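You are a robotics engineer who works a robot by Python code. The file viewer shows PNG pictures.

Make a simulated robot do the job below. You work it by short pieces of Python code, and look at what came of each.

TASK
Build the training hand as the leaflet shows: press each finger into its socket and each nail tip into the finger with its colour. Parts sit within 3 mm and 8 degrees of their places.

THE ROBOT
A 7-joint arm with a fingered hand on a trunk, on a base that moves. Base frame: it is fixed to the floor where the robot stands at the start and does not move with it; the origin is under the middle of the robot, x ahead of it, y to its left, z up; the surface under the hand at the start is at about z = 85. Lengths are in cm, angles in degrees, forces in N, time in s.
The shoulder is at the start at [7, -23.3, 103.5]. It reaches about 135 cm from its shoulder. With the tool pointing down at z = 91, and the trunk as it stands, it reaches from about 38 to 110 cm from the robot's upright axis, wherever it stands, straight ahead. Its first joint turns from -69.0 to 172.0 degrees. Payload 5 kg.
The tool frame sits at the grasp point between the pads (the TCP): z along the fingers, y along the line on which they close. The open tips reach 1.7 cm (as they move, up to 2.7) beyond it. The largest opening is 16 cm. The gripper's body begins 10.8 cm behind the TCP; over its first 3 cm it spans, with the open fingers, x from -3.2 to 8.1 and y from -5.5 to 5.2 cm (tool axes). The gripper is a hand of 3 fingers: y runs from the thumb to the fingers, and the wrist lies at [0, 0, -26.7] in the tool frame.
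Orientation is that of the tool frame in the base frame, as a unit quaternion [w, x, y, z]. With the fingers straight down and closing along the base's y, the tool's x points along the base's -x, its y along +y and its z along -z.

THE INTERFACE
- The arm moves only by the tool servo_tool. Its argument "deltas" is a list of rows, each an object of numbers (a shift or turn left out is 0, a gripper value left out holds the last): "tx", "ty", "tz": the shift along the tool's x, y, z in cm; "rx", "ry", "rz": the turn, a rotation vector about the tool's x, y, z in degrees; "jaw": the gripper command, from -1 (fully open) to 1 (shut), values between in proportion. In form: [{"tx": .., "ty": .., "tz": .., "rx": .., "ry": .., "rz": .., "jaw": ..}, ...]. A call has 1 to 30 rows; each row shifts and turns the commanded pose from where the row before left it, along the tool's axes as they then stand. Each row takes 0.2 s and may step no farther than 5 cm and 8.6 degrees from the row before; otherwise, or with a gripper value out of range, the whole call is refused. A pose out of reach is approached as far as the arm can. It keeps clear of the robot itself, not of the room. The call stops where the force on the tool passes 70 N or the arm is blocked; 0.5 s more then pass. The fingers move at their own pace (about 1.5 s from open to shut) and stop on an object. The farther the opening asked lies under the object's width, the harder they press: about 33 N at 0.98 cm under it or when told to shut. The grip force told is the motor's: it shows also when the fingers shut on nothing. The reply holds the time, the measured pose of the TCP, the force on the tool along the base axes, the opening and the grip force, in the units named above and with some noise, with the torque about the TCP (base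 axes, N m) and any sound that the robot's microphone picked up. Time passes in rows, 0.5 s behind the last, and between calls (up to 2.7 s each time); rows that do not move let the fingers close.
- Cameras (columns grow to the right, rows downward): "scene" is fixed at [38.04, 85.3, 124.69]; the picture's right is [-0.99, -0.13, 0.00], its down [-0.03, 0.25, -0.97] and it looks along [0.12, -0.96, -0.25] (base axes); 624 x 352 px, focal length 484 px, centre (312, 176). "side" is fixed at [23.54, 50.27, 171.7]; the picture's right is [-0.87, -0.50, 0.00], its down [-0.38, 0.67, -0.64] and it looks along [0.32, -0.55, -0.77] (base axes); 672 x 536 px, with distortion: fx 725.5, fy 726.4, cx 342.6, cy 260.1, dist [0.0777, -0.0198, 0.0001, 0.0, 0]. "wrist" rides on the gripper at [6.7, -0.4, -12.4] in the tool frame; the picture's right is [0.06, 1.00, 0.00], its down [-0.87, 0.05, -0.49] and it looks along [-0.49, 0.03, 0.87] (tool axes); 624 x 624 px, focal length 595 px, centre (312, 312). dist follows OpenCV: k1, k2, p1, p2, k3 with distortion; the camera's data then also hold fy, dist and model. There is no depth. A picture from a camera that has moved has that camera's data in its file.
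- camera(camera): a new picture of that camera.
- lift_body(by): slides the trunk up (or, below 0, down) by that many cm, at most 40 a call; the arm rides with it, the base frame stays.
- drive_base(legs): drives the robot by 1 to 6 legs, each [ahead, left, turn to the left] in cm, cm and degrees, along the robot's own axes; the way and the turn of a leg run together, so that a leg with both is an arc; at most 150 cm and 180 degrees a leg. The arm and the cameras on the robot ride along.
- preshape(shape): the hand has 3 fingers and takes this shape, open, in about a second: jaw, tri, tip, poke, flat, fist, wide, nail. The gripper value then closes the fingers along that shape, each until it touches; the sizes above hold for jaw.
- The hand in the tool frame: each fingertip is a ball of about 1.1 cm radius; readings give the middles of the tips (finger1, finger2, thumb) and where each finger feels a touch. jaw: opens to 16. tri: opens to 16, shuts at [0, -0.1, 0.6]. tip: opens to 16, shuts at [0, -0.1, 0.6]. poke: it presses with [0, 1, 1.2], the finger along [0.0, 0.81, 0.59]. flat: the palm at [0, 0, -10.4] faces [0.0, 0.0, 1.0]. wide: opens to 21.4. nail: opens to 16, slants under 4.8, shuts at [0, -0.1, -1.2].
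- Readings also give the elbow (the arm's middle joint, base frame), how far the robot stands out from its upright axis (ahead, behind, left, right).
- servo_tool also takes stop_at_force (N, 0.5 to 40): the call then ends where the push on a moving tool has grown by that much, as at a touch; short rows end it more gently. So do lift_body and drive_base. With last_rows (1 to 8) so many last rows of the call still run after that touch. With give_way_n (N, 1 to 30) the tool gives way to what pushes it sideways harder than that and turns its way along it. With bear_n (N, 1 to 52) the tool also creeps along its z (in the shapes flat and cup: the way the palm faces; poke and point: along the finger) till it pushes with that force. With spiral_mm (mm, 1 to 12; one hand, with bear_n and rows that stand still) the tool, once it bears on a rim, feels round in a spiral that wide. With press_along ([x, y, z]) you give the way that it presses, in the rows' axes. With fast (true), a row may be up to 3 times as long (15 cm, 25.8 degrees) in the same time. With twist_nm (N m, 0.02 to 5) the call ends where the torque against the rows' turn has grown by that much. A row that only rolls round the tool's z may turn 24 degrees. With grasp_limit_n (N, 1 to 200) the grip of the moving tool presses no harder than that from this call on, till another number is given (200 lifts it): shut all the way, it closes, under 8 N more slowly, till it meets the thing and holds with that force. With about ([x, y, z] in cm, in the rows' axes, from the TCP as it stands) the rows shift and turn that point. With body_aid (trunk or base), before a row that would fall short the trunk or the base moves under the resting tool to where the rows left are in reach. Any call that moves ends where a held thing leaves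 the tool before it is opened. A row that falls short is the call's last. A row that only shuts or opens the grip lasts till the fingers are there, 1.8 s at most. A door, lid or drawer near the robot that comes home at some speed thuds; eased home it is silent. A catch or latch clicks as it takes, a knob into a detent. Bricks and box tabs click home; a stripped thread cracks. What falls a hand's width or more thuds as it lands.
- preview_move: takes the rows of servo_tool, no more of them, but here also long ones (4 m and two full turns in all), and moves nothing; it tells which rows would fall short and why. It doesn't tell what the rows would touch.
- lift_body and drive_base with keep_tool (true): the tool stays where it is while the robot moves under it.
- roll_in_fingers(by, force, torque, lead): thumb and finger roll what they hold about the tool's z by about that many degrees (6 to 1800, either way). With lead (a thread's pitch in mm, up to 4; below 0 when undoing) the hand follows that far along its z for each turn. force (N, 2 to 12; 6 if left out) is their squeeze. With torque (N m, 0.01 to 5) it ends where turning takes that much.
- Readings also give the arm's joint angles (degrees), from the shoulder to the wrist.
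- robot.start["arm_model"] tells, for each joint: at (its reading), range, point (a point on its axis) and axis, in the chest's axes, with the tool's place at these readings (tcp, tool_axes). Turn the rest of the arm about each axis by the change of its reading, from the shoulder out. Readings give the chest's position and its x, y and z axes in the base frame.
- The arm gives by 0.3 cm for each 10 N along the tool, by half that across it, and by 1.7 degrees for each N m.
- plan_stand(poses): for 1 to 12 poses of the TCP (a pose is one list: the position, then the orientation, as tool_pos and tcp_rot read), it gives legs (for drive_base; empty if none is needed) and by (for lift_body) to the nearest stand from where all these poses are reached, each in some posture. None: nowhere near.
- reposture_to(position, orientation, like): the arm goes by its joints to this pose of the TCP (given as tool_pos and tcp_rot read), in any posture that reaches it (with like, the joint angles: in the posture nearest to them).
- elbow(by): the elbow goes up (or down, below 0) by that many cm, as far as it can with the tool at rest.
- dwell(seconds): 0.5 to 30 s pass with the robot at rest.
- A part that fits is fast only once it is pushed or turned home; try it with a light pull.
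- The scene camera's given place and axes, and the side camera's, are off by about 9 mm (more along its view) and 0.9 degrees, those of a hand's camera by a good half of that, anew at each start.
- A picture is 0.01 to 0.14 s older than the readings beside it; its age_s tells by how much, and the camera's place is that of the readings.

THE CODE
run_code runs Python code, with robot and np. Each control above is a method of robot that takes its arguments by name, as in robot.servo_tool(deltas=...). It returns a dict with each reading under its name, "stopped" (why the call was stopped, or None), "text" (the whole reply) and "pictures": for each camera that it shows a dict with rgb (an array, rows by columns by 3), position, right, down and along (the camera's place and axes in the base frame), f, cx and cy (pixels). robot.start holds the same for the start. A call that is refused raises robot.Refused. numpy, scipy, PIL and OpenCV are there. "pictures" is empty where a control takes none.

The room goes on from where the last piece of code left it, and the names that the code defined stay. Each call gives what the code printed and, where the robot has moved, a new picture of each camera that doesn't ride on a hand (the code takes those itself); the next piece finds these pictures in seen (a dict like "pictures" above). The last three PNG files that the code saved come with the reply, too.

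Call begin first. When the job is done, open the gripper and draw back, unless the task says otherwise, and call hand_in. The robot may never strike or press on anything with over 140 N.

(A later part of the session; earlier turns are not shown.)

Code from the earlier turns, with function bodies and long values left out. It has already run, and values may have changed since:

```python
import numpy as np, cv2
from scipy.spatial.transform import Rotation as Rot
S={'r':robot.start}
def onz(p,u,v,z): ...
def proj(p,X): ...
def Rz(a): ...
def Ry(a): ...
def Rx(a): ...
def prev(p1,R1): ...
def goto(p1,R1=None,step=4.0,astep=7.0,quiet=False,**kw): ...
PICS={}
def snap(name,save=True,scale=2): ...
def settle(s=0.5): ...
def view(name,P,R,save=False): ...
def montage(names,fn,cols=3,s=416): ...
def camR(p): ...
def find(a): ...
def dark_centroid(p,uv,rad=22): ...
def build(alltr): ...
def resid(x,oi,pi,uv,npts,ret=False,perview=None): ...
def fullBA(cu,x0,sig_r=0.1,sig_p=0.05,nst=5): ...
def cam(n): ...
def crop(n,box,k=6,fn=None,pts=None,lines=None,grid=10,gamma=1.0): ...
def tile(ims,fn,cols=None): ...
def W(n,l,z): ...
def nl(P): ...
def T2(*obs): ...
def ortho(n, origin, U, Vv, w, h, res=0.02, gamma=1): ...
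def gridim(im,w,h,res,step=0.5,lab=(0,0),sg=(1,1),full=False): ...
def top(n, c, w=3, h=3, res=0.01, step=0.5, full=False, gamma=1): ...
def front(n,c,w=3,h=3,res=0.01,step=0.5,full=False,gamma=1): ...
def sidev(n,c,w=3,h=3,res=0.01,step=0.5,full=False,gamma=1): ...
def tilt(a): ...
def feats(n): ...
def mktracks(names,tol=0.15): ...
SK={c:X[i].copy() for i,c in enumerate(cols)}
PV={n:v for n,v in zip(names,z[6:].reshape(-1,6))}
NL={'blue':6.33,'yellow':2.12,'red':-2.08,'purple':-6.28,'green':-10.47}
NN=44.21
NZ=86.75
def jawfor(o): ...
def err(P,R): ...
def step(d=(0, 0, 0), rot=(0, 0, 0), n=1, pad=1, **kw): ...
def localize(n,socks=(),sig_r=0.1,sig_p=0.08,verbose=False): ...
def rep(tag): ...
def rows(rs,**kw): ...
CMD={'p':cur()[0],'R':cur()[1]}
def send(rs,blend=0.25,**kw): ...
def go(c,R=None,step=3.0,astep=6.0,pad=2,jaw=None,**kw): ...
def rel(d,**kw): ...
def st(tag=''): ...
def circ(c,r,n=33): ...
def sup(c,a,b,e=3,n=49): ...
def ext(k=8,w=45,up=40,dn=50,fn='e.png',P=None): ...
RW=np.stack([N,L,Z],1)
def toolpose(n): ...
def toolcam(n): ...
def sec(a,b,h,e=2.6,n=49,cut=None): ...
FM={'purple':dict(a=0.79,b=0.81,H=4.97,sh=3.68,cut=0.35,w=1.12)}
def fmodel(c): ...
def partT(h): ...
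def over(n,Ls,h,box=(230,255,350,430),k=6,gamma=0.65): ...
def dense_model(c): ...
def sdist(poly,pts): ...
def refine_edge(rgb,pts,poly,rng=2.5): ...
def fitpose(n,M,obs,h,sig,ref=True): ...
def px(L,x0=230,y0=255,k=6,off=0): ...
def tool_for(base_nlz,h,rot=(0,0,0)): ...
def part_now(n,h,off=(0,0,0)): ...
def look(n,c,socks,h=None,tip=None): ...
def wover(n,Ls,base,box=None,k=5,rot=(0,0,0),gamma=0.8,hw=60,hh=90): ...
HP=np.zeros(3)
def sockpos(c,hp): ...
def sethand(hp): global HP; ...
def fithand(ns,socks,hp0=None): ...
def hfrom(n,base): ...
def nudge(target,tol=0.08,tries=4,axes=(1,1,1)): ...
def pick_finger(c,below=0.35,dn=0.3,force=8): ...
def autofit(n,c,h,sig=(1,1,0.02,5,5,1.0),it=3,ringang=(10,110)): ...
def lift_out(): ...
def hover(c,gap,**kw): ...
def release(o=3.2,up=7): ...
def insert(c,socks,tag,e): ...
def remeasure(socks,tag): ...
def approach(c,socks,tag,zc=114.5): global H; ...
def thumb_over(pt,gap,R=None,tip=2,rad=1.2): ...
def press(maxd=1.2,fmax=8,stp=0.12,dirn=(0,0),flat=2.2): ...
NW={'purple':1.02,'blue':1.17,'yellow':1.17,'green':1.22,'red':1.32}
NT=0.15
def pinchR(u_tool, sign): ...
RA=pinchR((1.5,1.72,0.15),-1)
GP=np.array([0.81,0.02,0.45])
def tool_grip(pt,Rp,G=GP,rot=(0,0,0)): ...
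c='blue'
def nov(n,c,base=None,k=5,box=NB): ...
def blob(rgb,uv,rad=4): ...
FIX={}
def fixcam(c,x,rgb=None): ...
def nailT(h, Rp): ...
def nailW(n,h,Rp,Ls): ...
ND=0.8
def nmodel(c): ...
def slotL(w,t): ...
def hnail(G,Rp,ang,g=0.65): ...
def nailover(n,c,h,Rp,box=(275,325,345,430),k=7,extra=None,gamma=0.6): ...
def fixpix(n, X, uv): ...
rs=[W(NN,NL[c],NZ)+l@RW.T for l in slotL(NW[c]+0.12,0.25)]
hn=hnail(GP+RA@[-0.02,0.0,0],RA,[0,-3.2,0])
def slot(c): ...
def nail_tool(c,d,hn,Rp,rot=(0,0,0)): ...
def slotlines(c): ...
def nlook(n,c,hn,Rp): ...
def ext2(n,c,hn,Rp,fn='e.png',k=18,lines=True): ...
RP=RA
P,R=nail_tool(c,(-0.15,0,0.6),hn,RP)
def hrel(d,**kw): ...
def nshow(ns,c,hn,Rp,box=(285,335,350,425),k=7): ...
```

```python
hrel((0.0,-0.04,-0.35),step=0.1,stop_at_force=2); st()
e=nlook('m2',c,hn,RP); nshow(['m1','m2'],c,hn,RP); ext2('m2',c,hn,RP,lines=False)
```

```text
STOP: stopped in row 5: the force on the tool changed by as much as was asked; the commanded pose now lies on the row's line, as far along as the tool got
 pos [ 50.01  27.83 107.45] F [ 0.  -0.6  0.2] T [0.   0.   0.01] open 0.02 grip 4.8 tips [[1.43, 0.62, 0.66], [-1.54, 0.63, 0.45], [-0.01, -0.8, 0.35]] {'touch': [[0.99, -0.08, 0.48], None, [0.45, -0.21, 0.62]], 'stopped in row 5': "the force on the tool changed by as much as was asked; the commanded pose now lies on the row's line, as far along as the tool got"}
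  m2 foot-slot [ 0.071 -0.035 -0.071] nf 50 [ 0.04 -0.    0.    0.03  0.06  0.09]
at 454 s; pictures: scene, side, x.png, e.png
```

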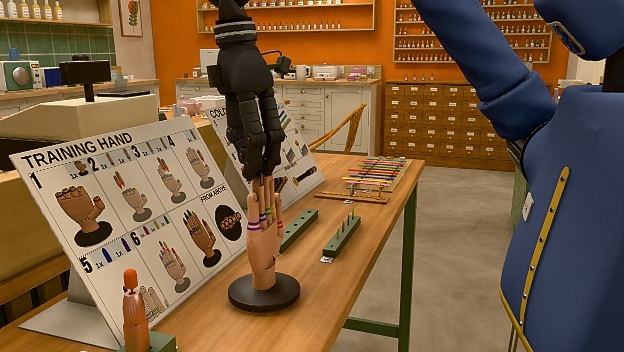

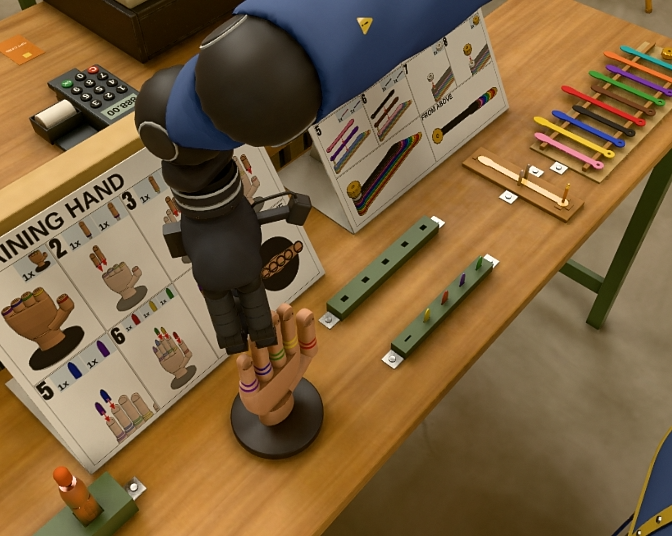

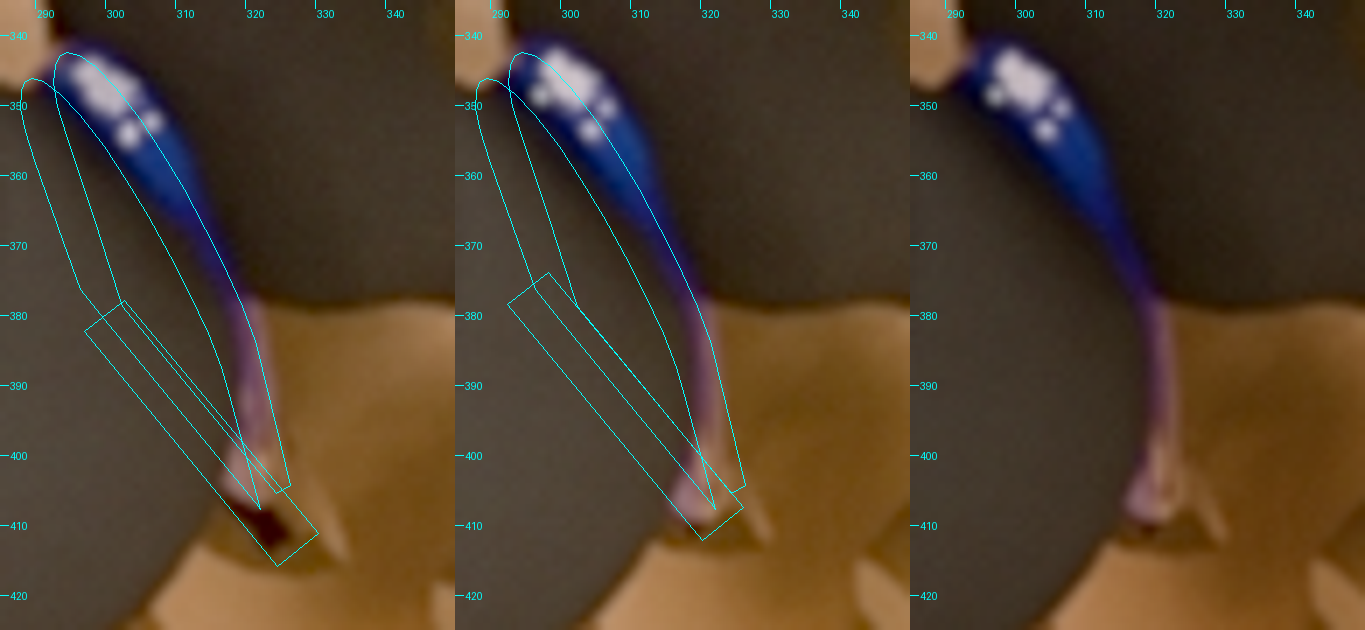

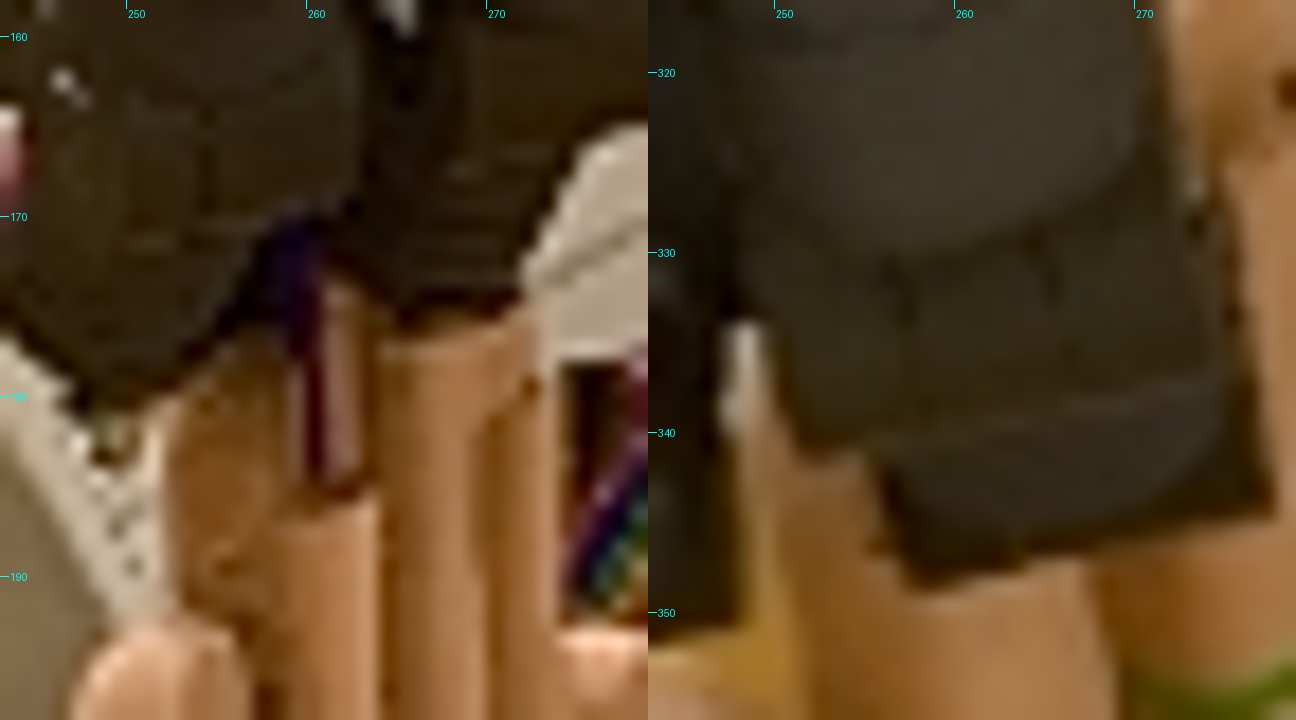

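```python
hrel((-0.15,0.0,0.35),step=0.15); st()
e=nlook('m3',c,hn,RP)
tile([crop(n,(305,372,340,422),10,gamma=0.8,grid=5) for n in ['n7','m1','m2','m3']],'y.png')
nshow(['m2','m3'],c,hn,RP); ext2('m3',c,hn,RP,lines=False)
```

```text
pos [ 49.74  27.76 107.94] F [-0.1 -0.4 -0.3] T [-0.01  0.02 -0.02] open 0.02 grip 5.1 tips [[1.43, 0.62, 0.66], [-1.54, 0.63, 0.45], [-0.01, -0.8, 0.35]] {'touch': [[0.92, -0.05, 0.48], None, [0.33, -0.08, 0.54]]}
  m3 foot-slot [-0.129 -0.004  0.338] nf 48 [-0.08  0.04  0.08 -0.01 -0.04  0.02]
at 455 s; pictures: scene, side, y.png, x.png, e.png
```

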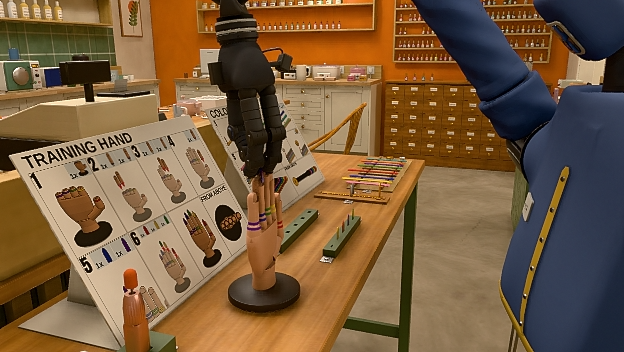

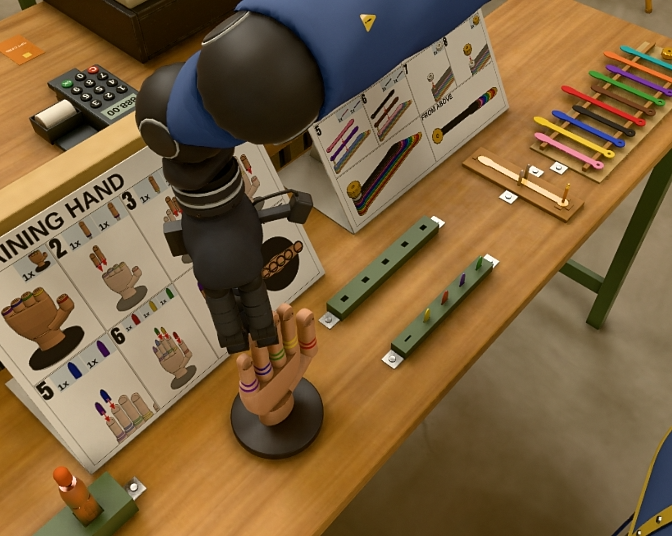

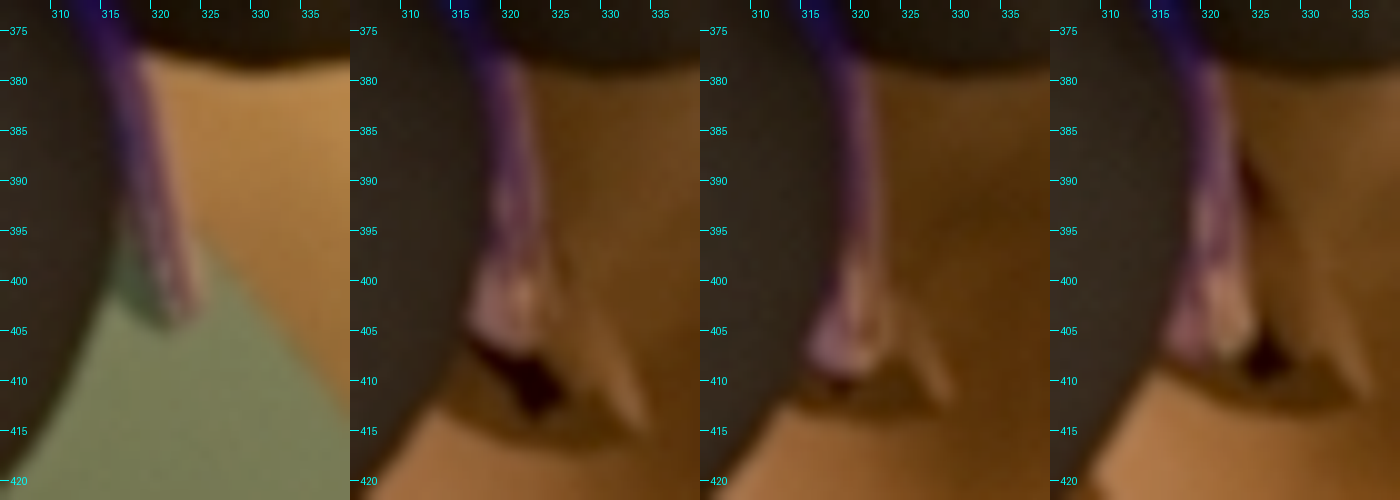

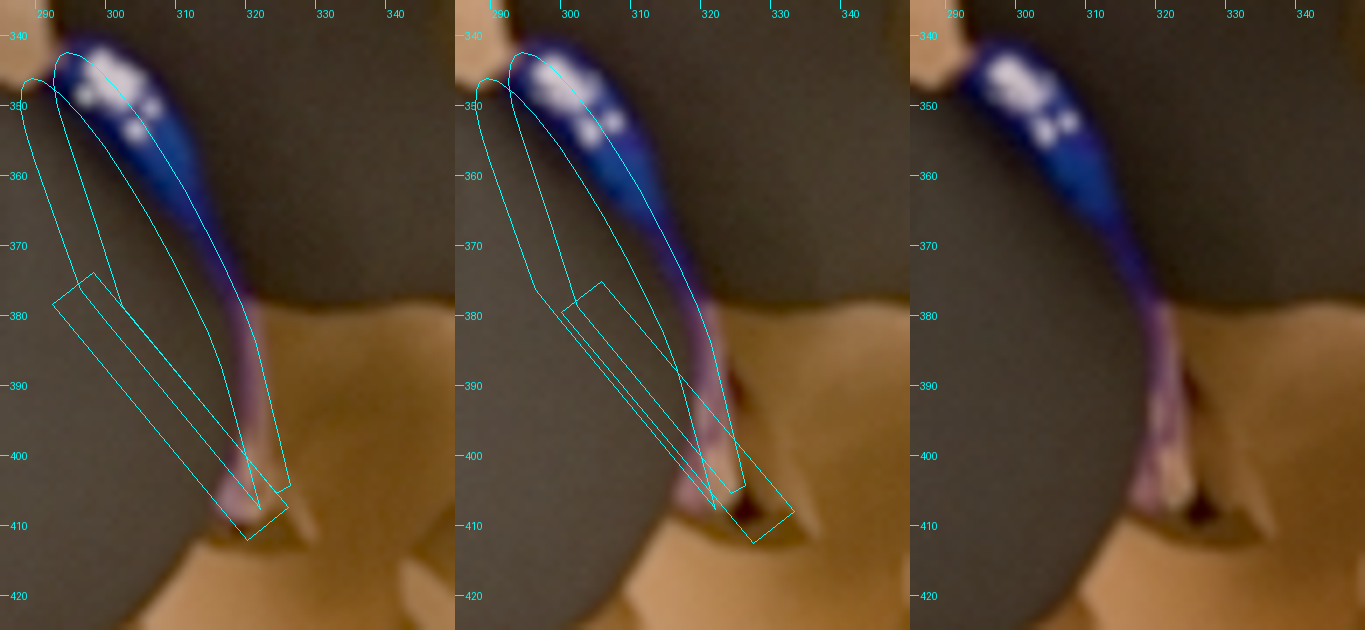

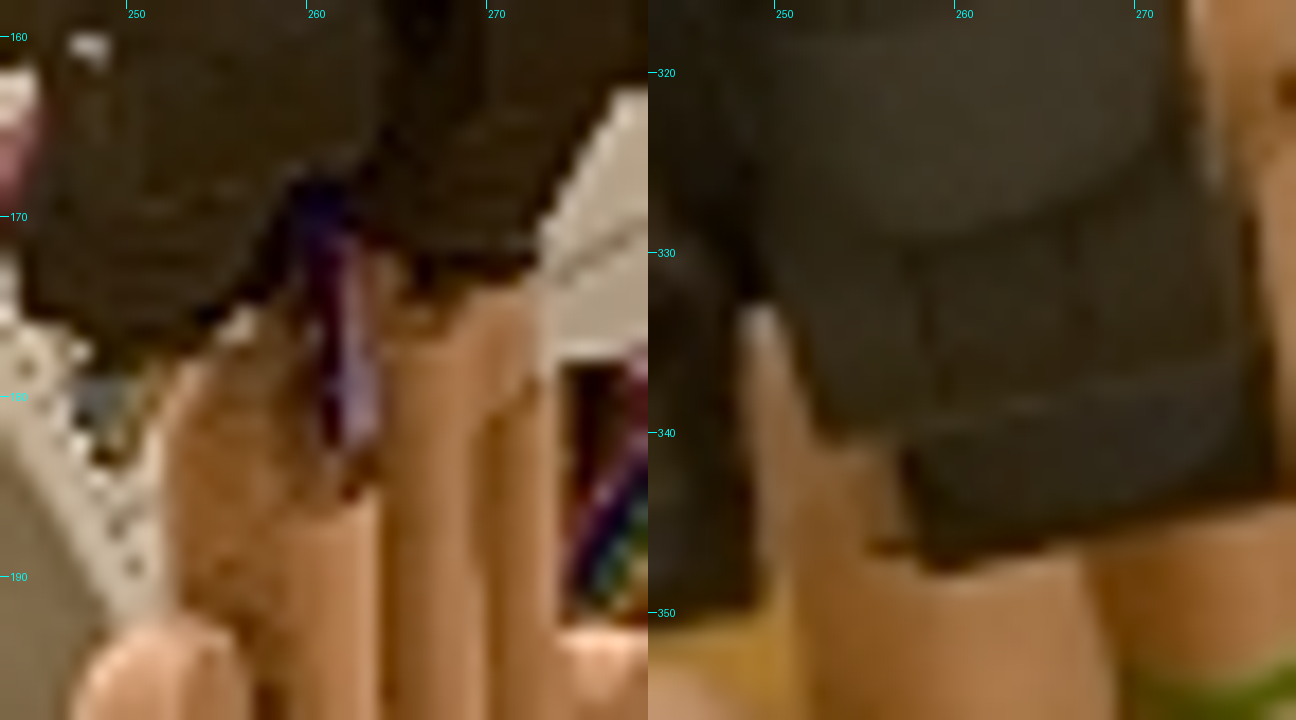

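```python
G=GP+RA@[-0.02+0.045,-0.03,0]; hn=hnail(G,RA,[-0.8,-1.1,0])
P,R=nail_tool(c,(-0.03,0,0.25),hn,RP,(0,-1.5,0)); go(P,R,step=0.1); st()
e=nlook('m4',c,hn,RP)
nshow(['m3','m4'],c,hn,RP); ext2('m4',c,hn,RP,lines=False)
```

```text
pos [ 49.75  27.83 108.08] F [ 0.5  0.1 -0.4] T [-0.01  0.03 -0.01] open 0.02 grip 4.8 tips [[1.43, 0.62, 0.66], [-1.54, 0.63, 0.45], [-0.01, -0.8, 0.35]] {'touch': [[0.94, -0.06, 0.47], None, [0.39, -0.04, 0.52]]}
  m4 foot-slot [-0.07   0.081  0.444] nf 41 [ 0.03 -0.06  0.04 -0.02  0.12 -0.03]
at 456 s; pictures: scene, side, x.png, e.png
```

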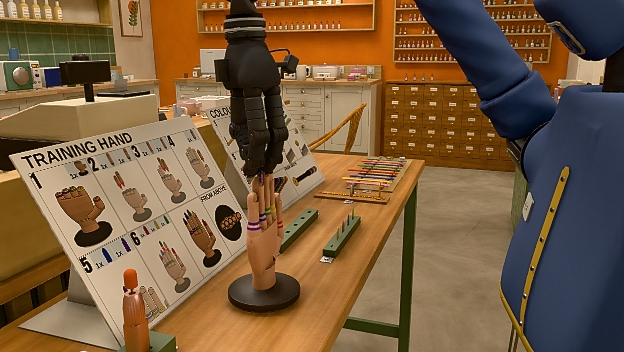

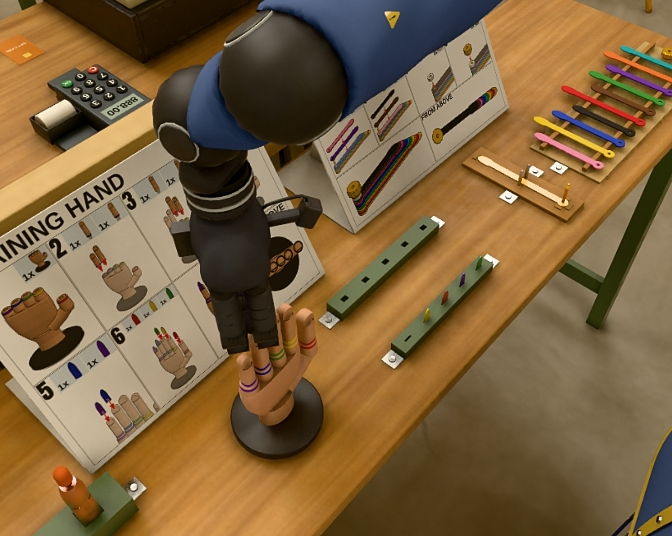

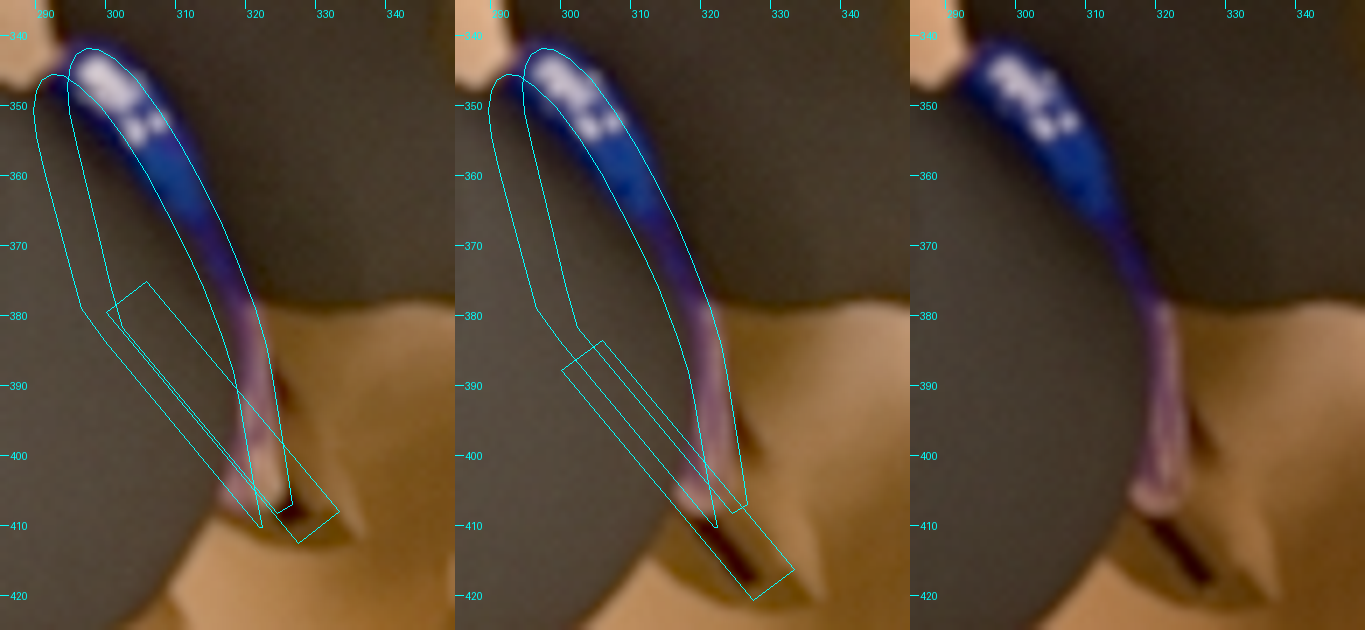

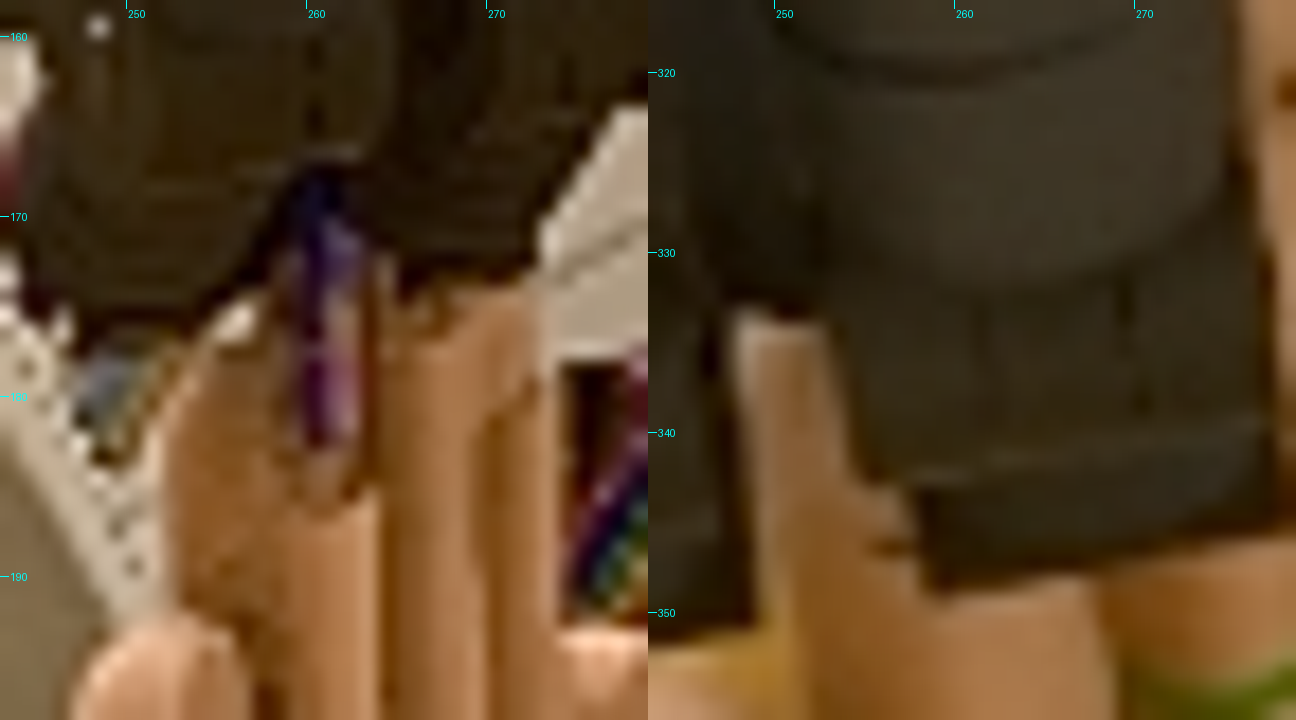

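```python
def nservo(c,hn,Rp,e,tgt=(0.02,0,0.12),tol=(0.05,0.05,0.1),tries=6,tag='m'):
    for i in range(tries):
        d=np.array(tgt)-e
        if (np.abs(d)<tol).all(): break
        hrel(d*np.array([0.75,0.75,0.8]),step=0.15); e=nlook(tag,c,hn,Rp)
    return e
e=nservo(c,hn,RP,e,tag='m5')
nshow(['m4','m5'],c,hn,RP); ext2('m5',c,hn,RP,lines=False)
```

```text
m5 foot-slot [ 0.021 -0.023  0.138] nf 45 [ 0.06  0.08 -0.05  0.11 -0.    0.14]
at 457 s; pictures: scene, side, x.png, e.png
```

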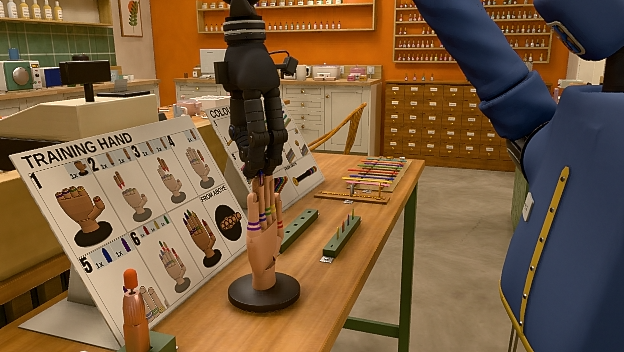

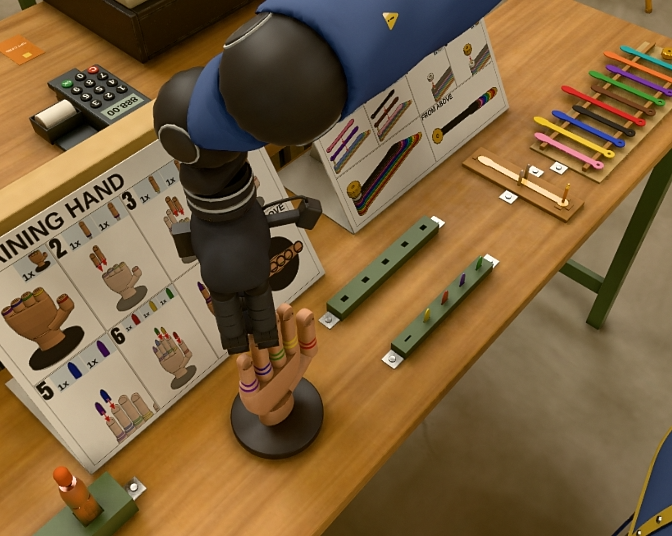

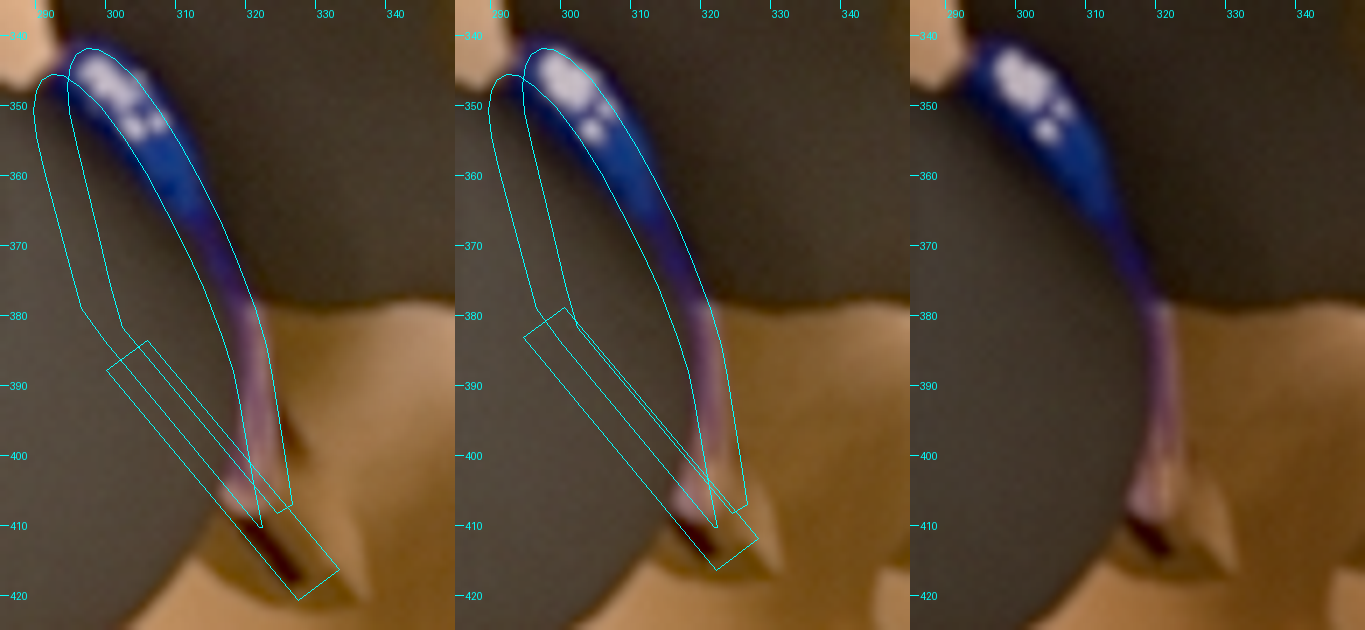

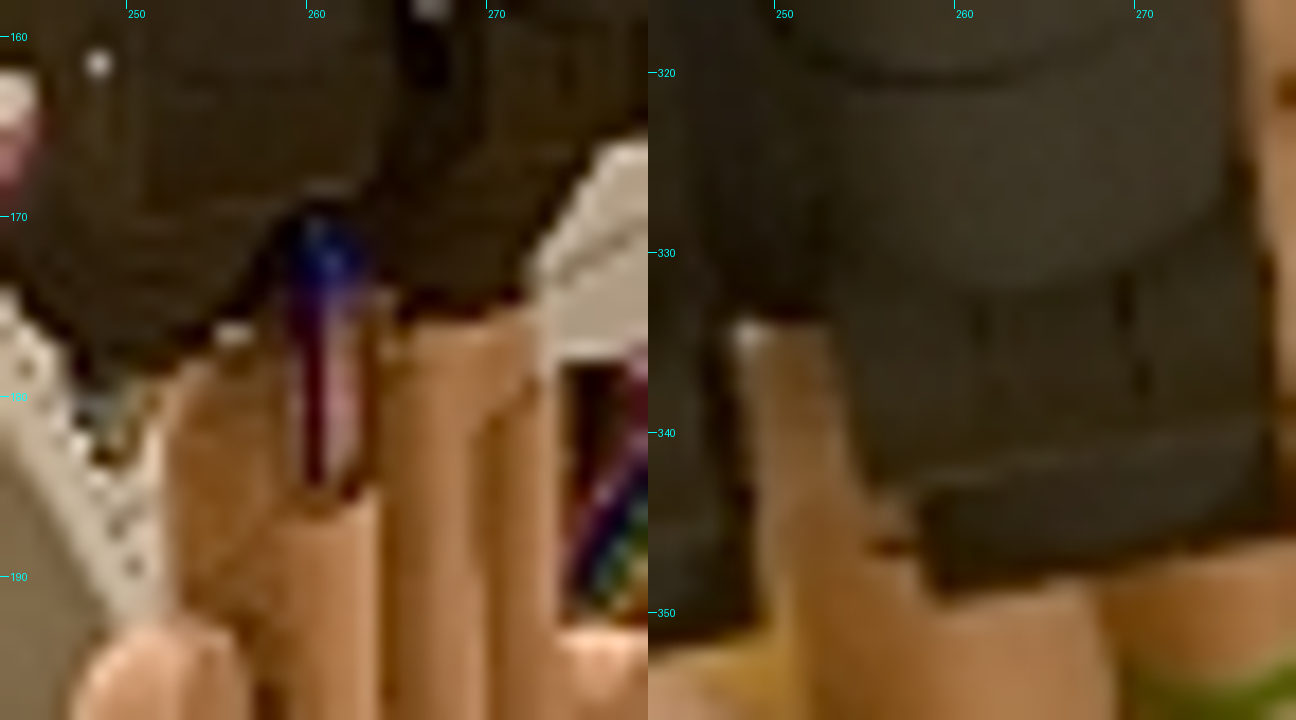

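```python
hrel((0.0,0.0,-0.25),step=0.1,pad=3); st(); e=nlook('m6',c,hn,RP)
if np.linalg.norm(S['r']['mean force'])<1.2:
    hrel((0.0,0.0,-0.2),step=0.1,pad=3); st()
e=nlook('m7',c,hn,RP)
nshow(['m6','m7'],c,hn,RP); ext2('m7',c,hn,RP,lines=False)
```

```text
pos [ 49.83  27.77 107.6 ] F [ 0.8 -1.5  1.9] T [-0.03 -0.03  0.02] open 0.02 grip 5.0 tips [[1.53, 0.74, 0.55], [-1.54, 0.63, 0.45], [-0.01, -0.8, 0.35]] {'touch': [[0.92, -0.05, 0.56], None, [0.33, -0.49, 0.99]]}
  m6 foot-slot [ 0.054 -0.081 -0.047] nf 49 [-0.02  0.01  0.03  0.01 -0.    0.08]
  m7 foot-slot [ 0.043 -0.089 -0.049] nf 50 [-0.01  0.02  0.02 -0.01 -0.01  0.08]
at 458 s; pictures: scene, side, x.png, e.png
```

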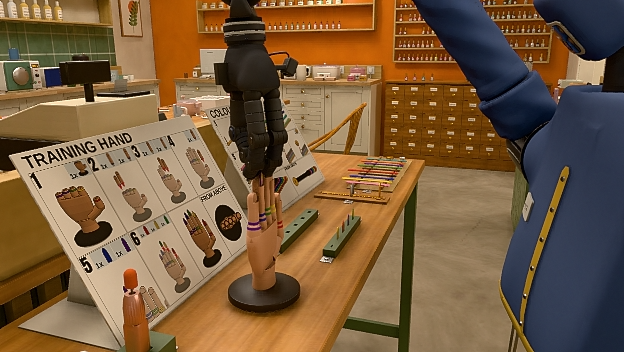

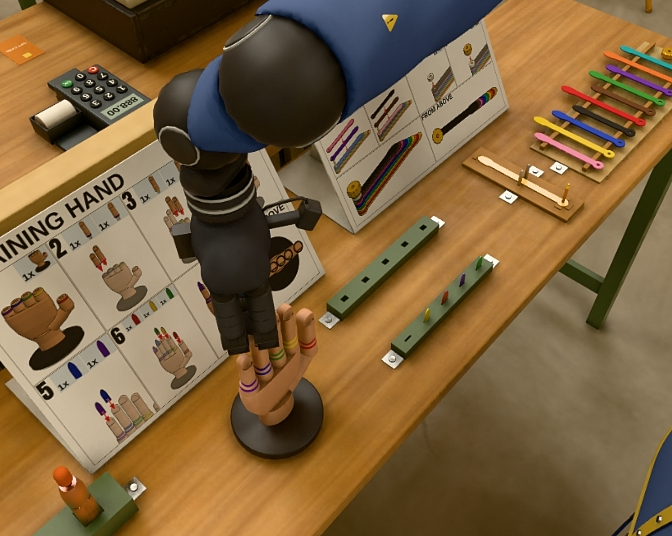

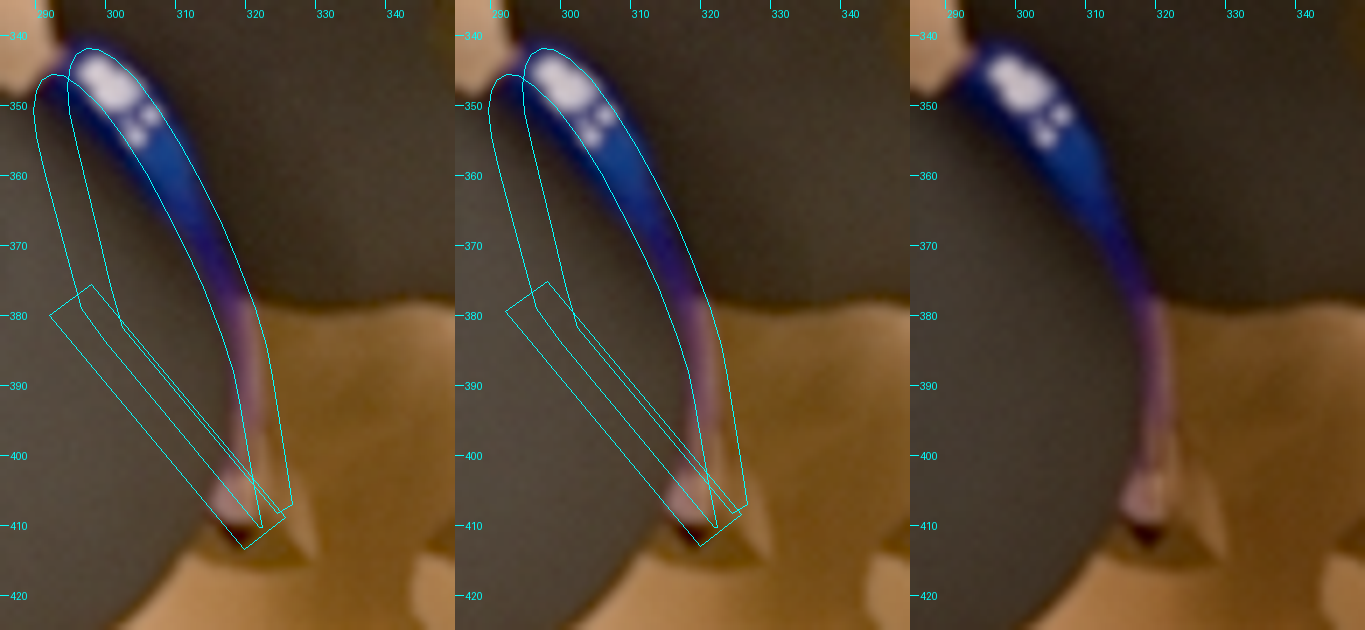

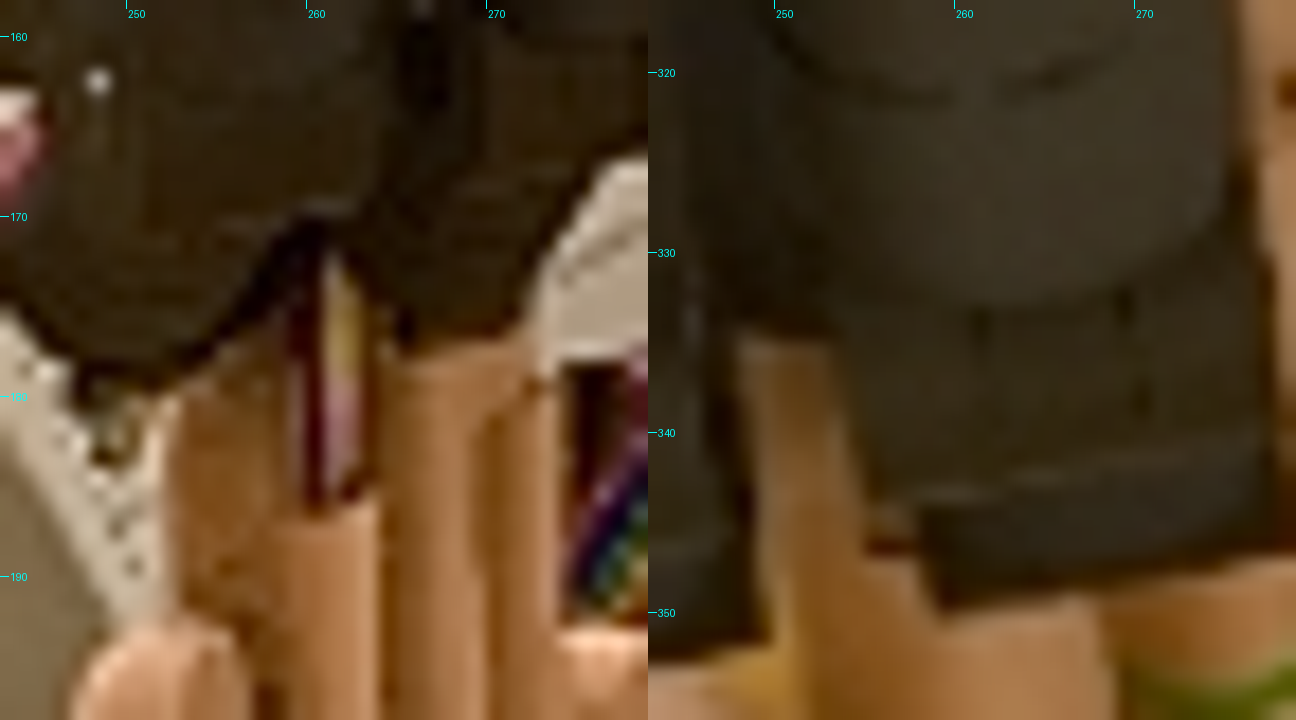

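```python
hrel((-0.05,0.04,0.45),step=0.15); st()
P,R=nail_tool(c,(-0.08,0,0.35),hn,RP,(0,-10,0)); go(P,R,step=0.2,astep=2); st()
e=nlook('m8',c,hn,RP)
nshow(['m7','m8'],c,hn,RP); ext2('m8',c,hn,RP,lines=False)
```

```text
pos [ 49.82  27.9  107.82] F [ 0.1  0.  -0.2] T [-0.05 -0.02  0.  ] open 0.02 grip 4.8 tips [[1.57, 0.62, 0.6], [-1.54, 0.63, 0.45], [-0.01, -0.8, 0.35]] {'touch': [[0.89, 0.01, 0.51], None, [0.46, -0.15, 0.54]]}
 pos [ 49.23  27.93 108.11] F [-0.4 -0.  -0.6] T [-0.01 -0.02  0.01] open 0.02 grip 5.4 tips [[1.57, 0.62, 0.6], [-1.54, 0.63, 0.45], [-0.01, -0.8, 0.35]] {'touch': [[0.86, -0.04, 0.51], None, [0.37, -0.09, 0.52]]}
  m8 foot-slot [-0.144  0.055  0.41 ] nf 50 [-0.05 -0.04 -0.07 -0.18 -0.1   0.05]
at 461 s; pictures: scene, side, x.png, e.png
```

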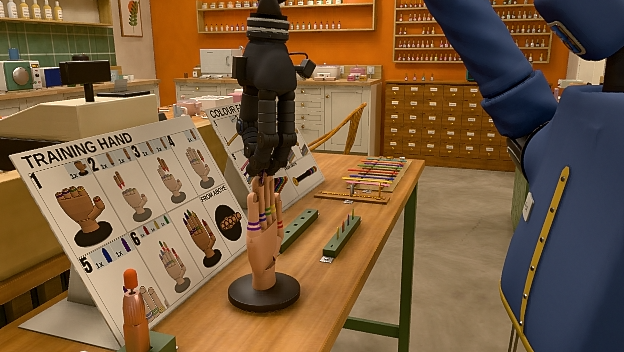

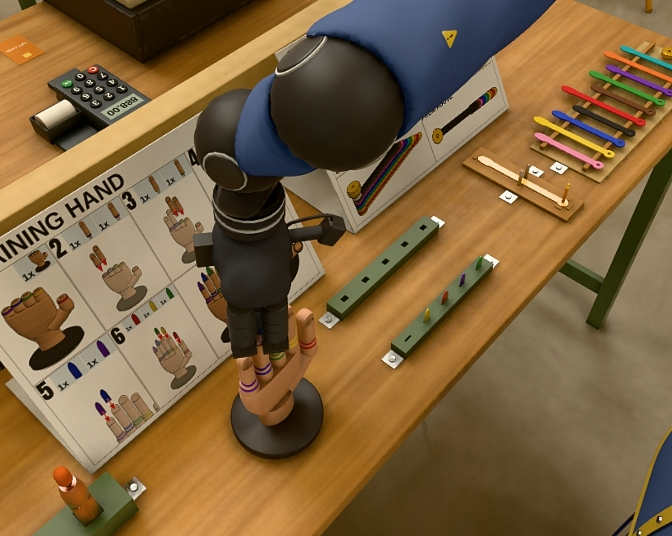

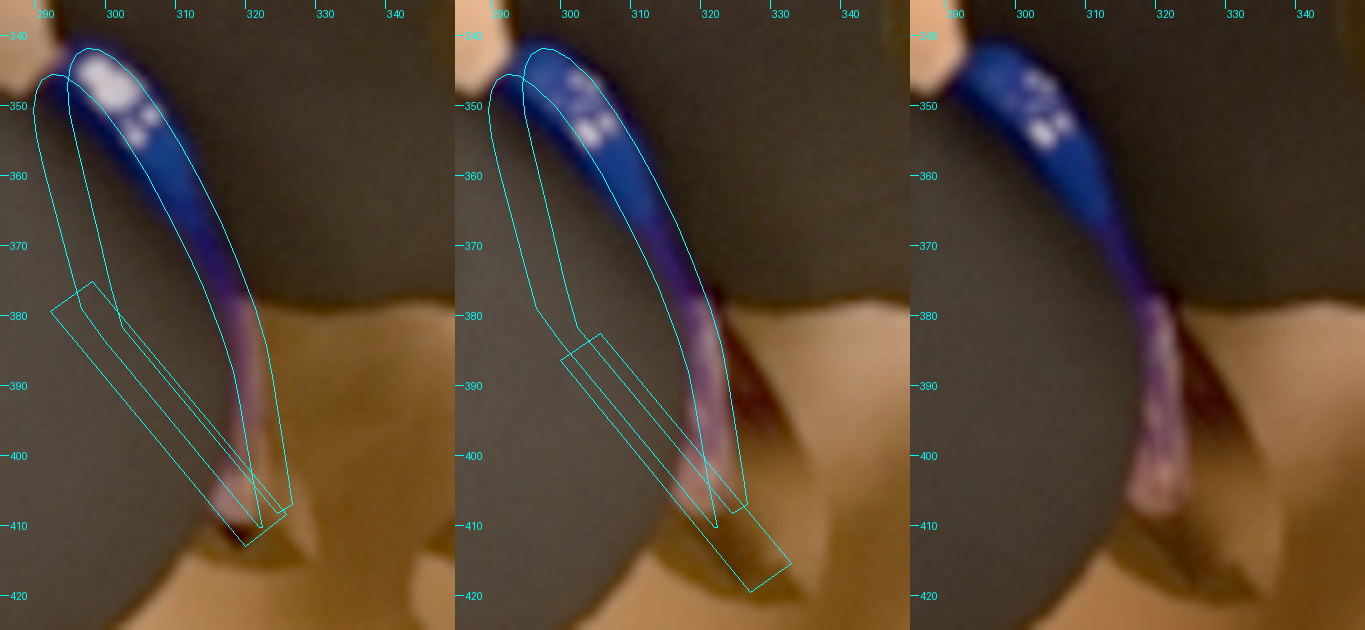

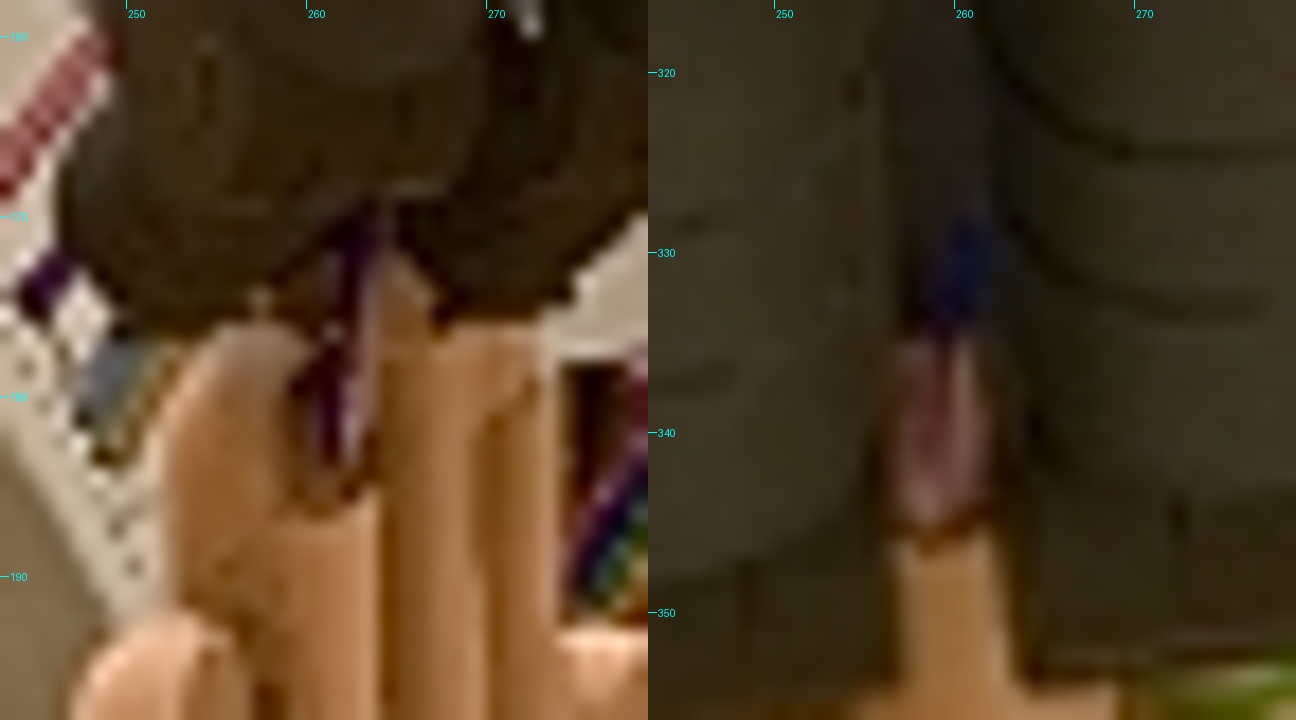

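```python
e=nservo(c,hn,RP,e,tgt=(0.06,0,0.12),tag='m9')
def ndown(c,hn,Rp,tag,maxd=0.8,stp=0.15,tgt=(0.03,0.0),flim=1.2):
    z0=CMD['p'][2]; ns=[]; e=None
    while z0-CMD['p'][2]<maxd-0.01:
        d=np.zeros(2) if e is None else np.clip((np.array(tgt)-e[:2])*0.4,-0.05,0.05)
        hrel((d[0],d[1],-stp),pad=4); st(); n=tag+str(len(ns)); e=nlook(n,c,hn,Rp); ns.append(n)
        if np.linalg.norm(S['r']['mean force'])>flim: break
    return ns,e
ns,e=ndown(c,hn,RP,'ma',maxd=0.6,tgt=(0.06,0))
nshow((['m9']+ns)[-3:],c,hn,RP,k=6); ext2(ns[-1],c,hn,RP,lines=False)
```

```text
m9 foot-slot [-0.011  0.033  0.212] nf 50 [ 0.03 -0.03  0.   -0.03  0.04  0.05]
  m9 foot-slot [-0.008  0.008  0.112] nf 56 [ 0.08  0.06 -0.06  0.06  0.01  0.06]
  m9 foot-slot [-0.002  0.011  0.126] nf 54 [ 0.05  0.05 -0.07  0.06  0.02  0.07]
  m9 foot-slot [0.106 0.015 0.136] nf 50 [ 0.04  0.02 -0.06  0.02  0.01  0.05]
 pos [ 49.52  27.79 107.72] F [ 0.1 -0.4  2.8] T [-0.03 -0.03  0.01] open 0.02 grip 5.1 tips [[1.57, 0.62, 0.6], [-1.54, 0.63, 0.45], [-0.01, -0.8, 0.35]] {'touch': [[0.92, -0.03, 0.65], None, [0.25, -0.45, 1.14]]}
  ma0 foot-slot [0.119 0.015 0.045] nf 53 [-0.02 -0.02  0.01 -0.08 -0.01 -0.03]
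at 465 s; pictures: scene, side, x.png, e.png
```

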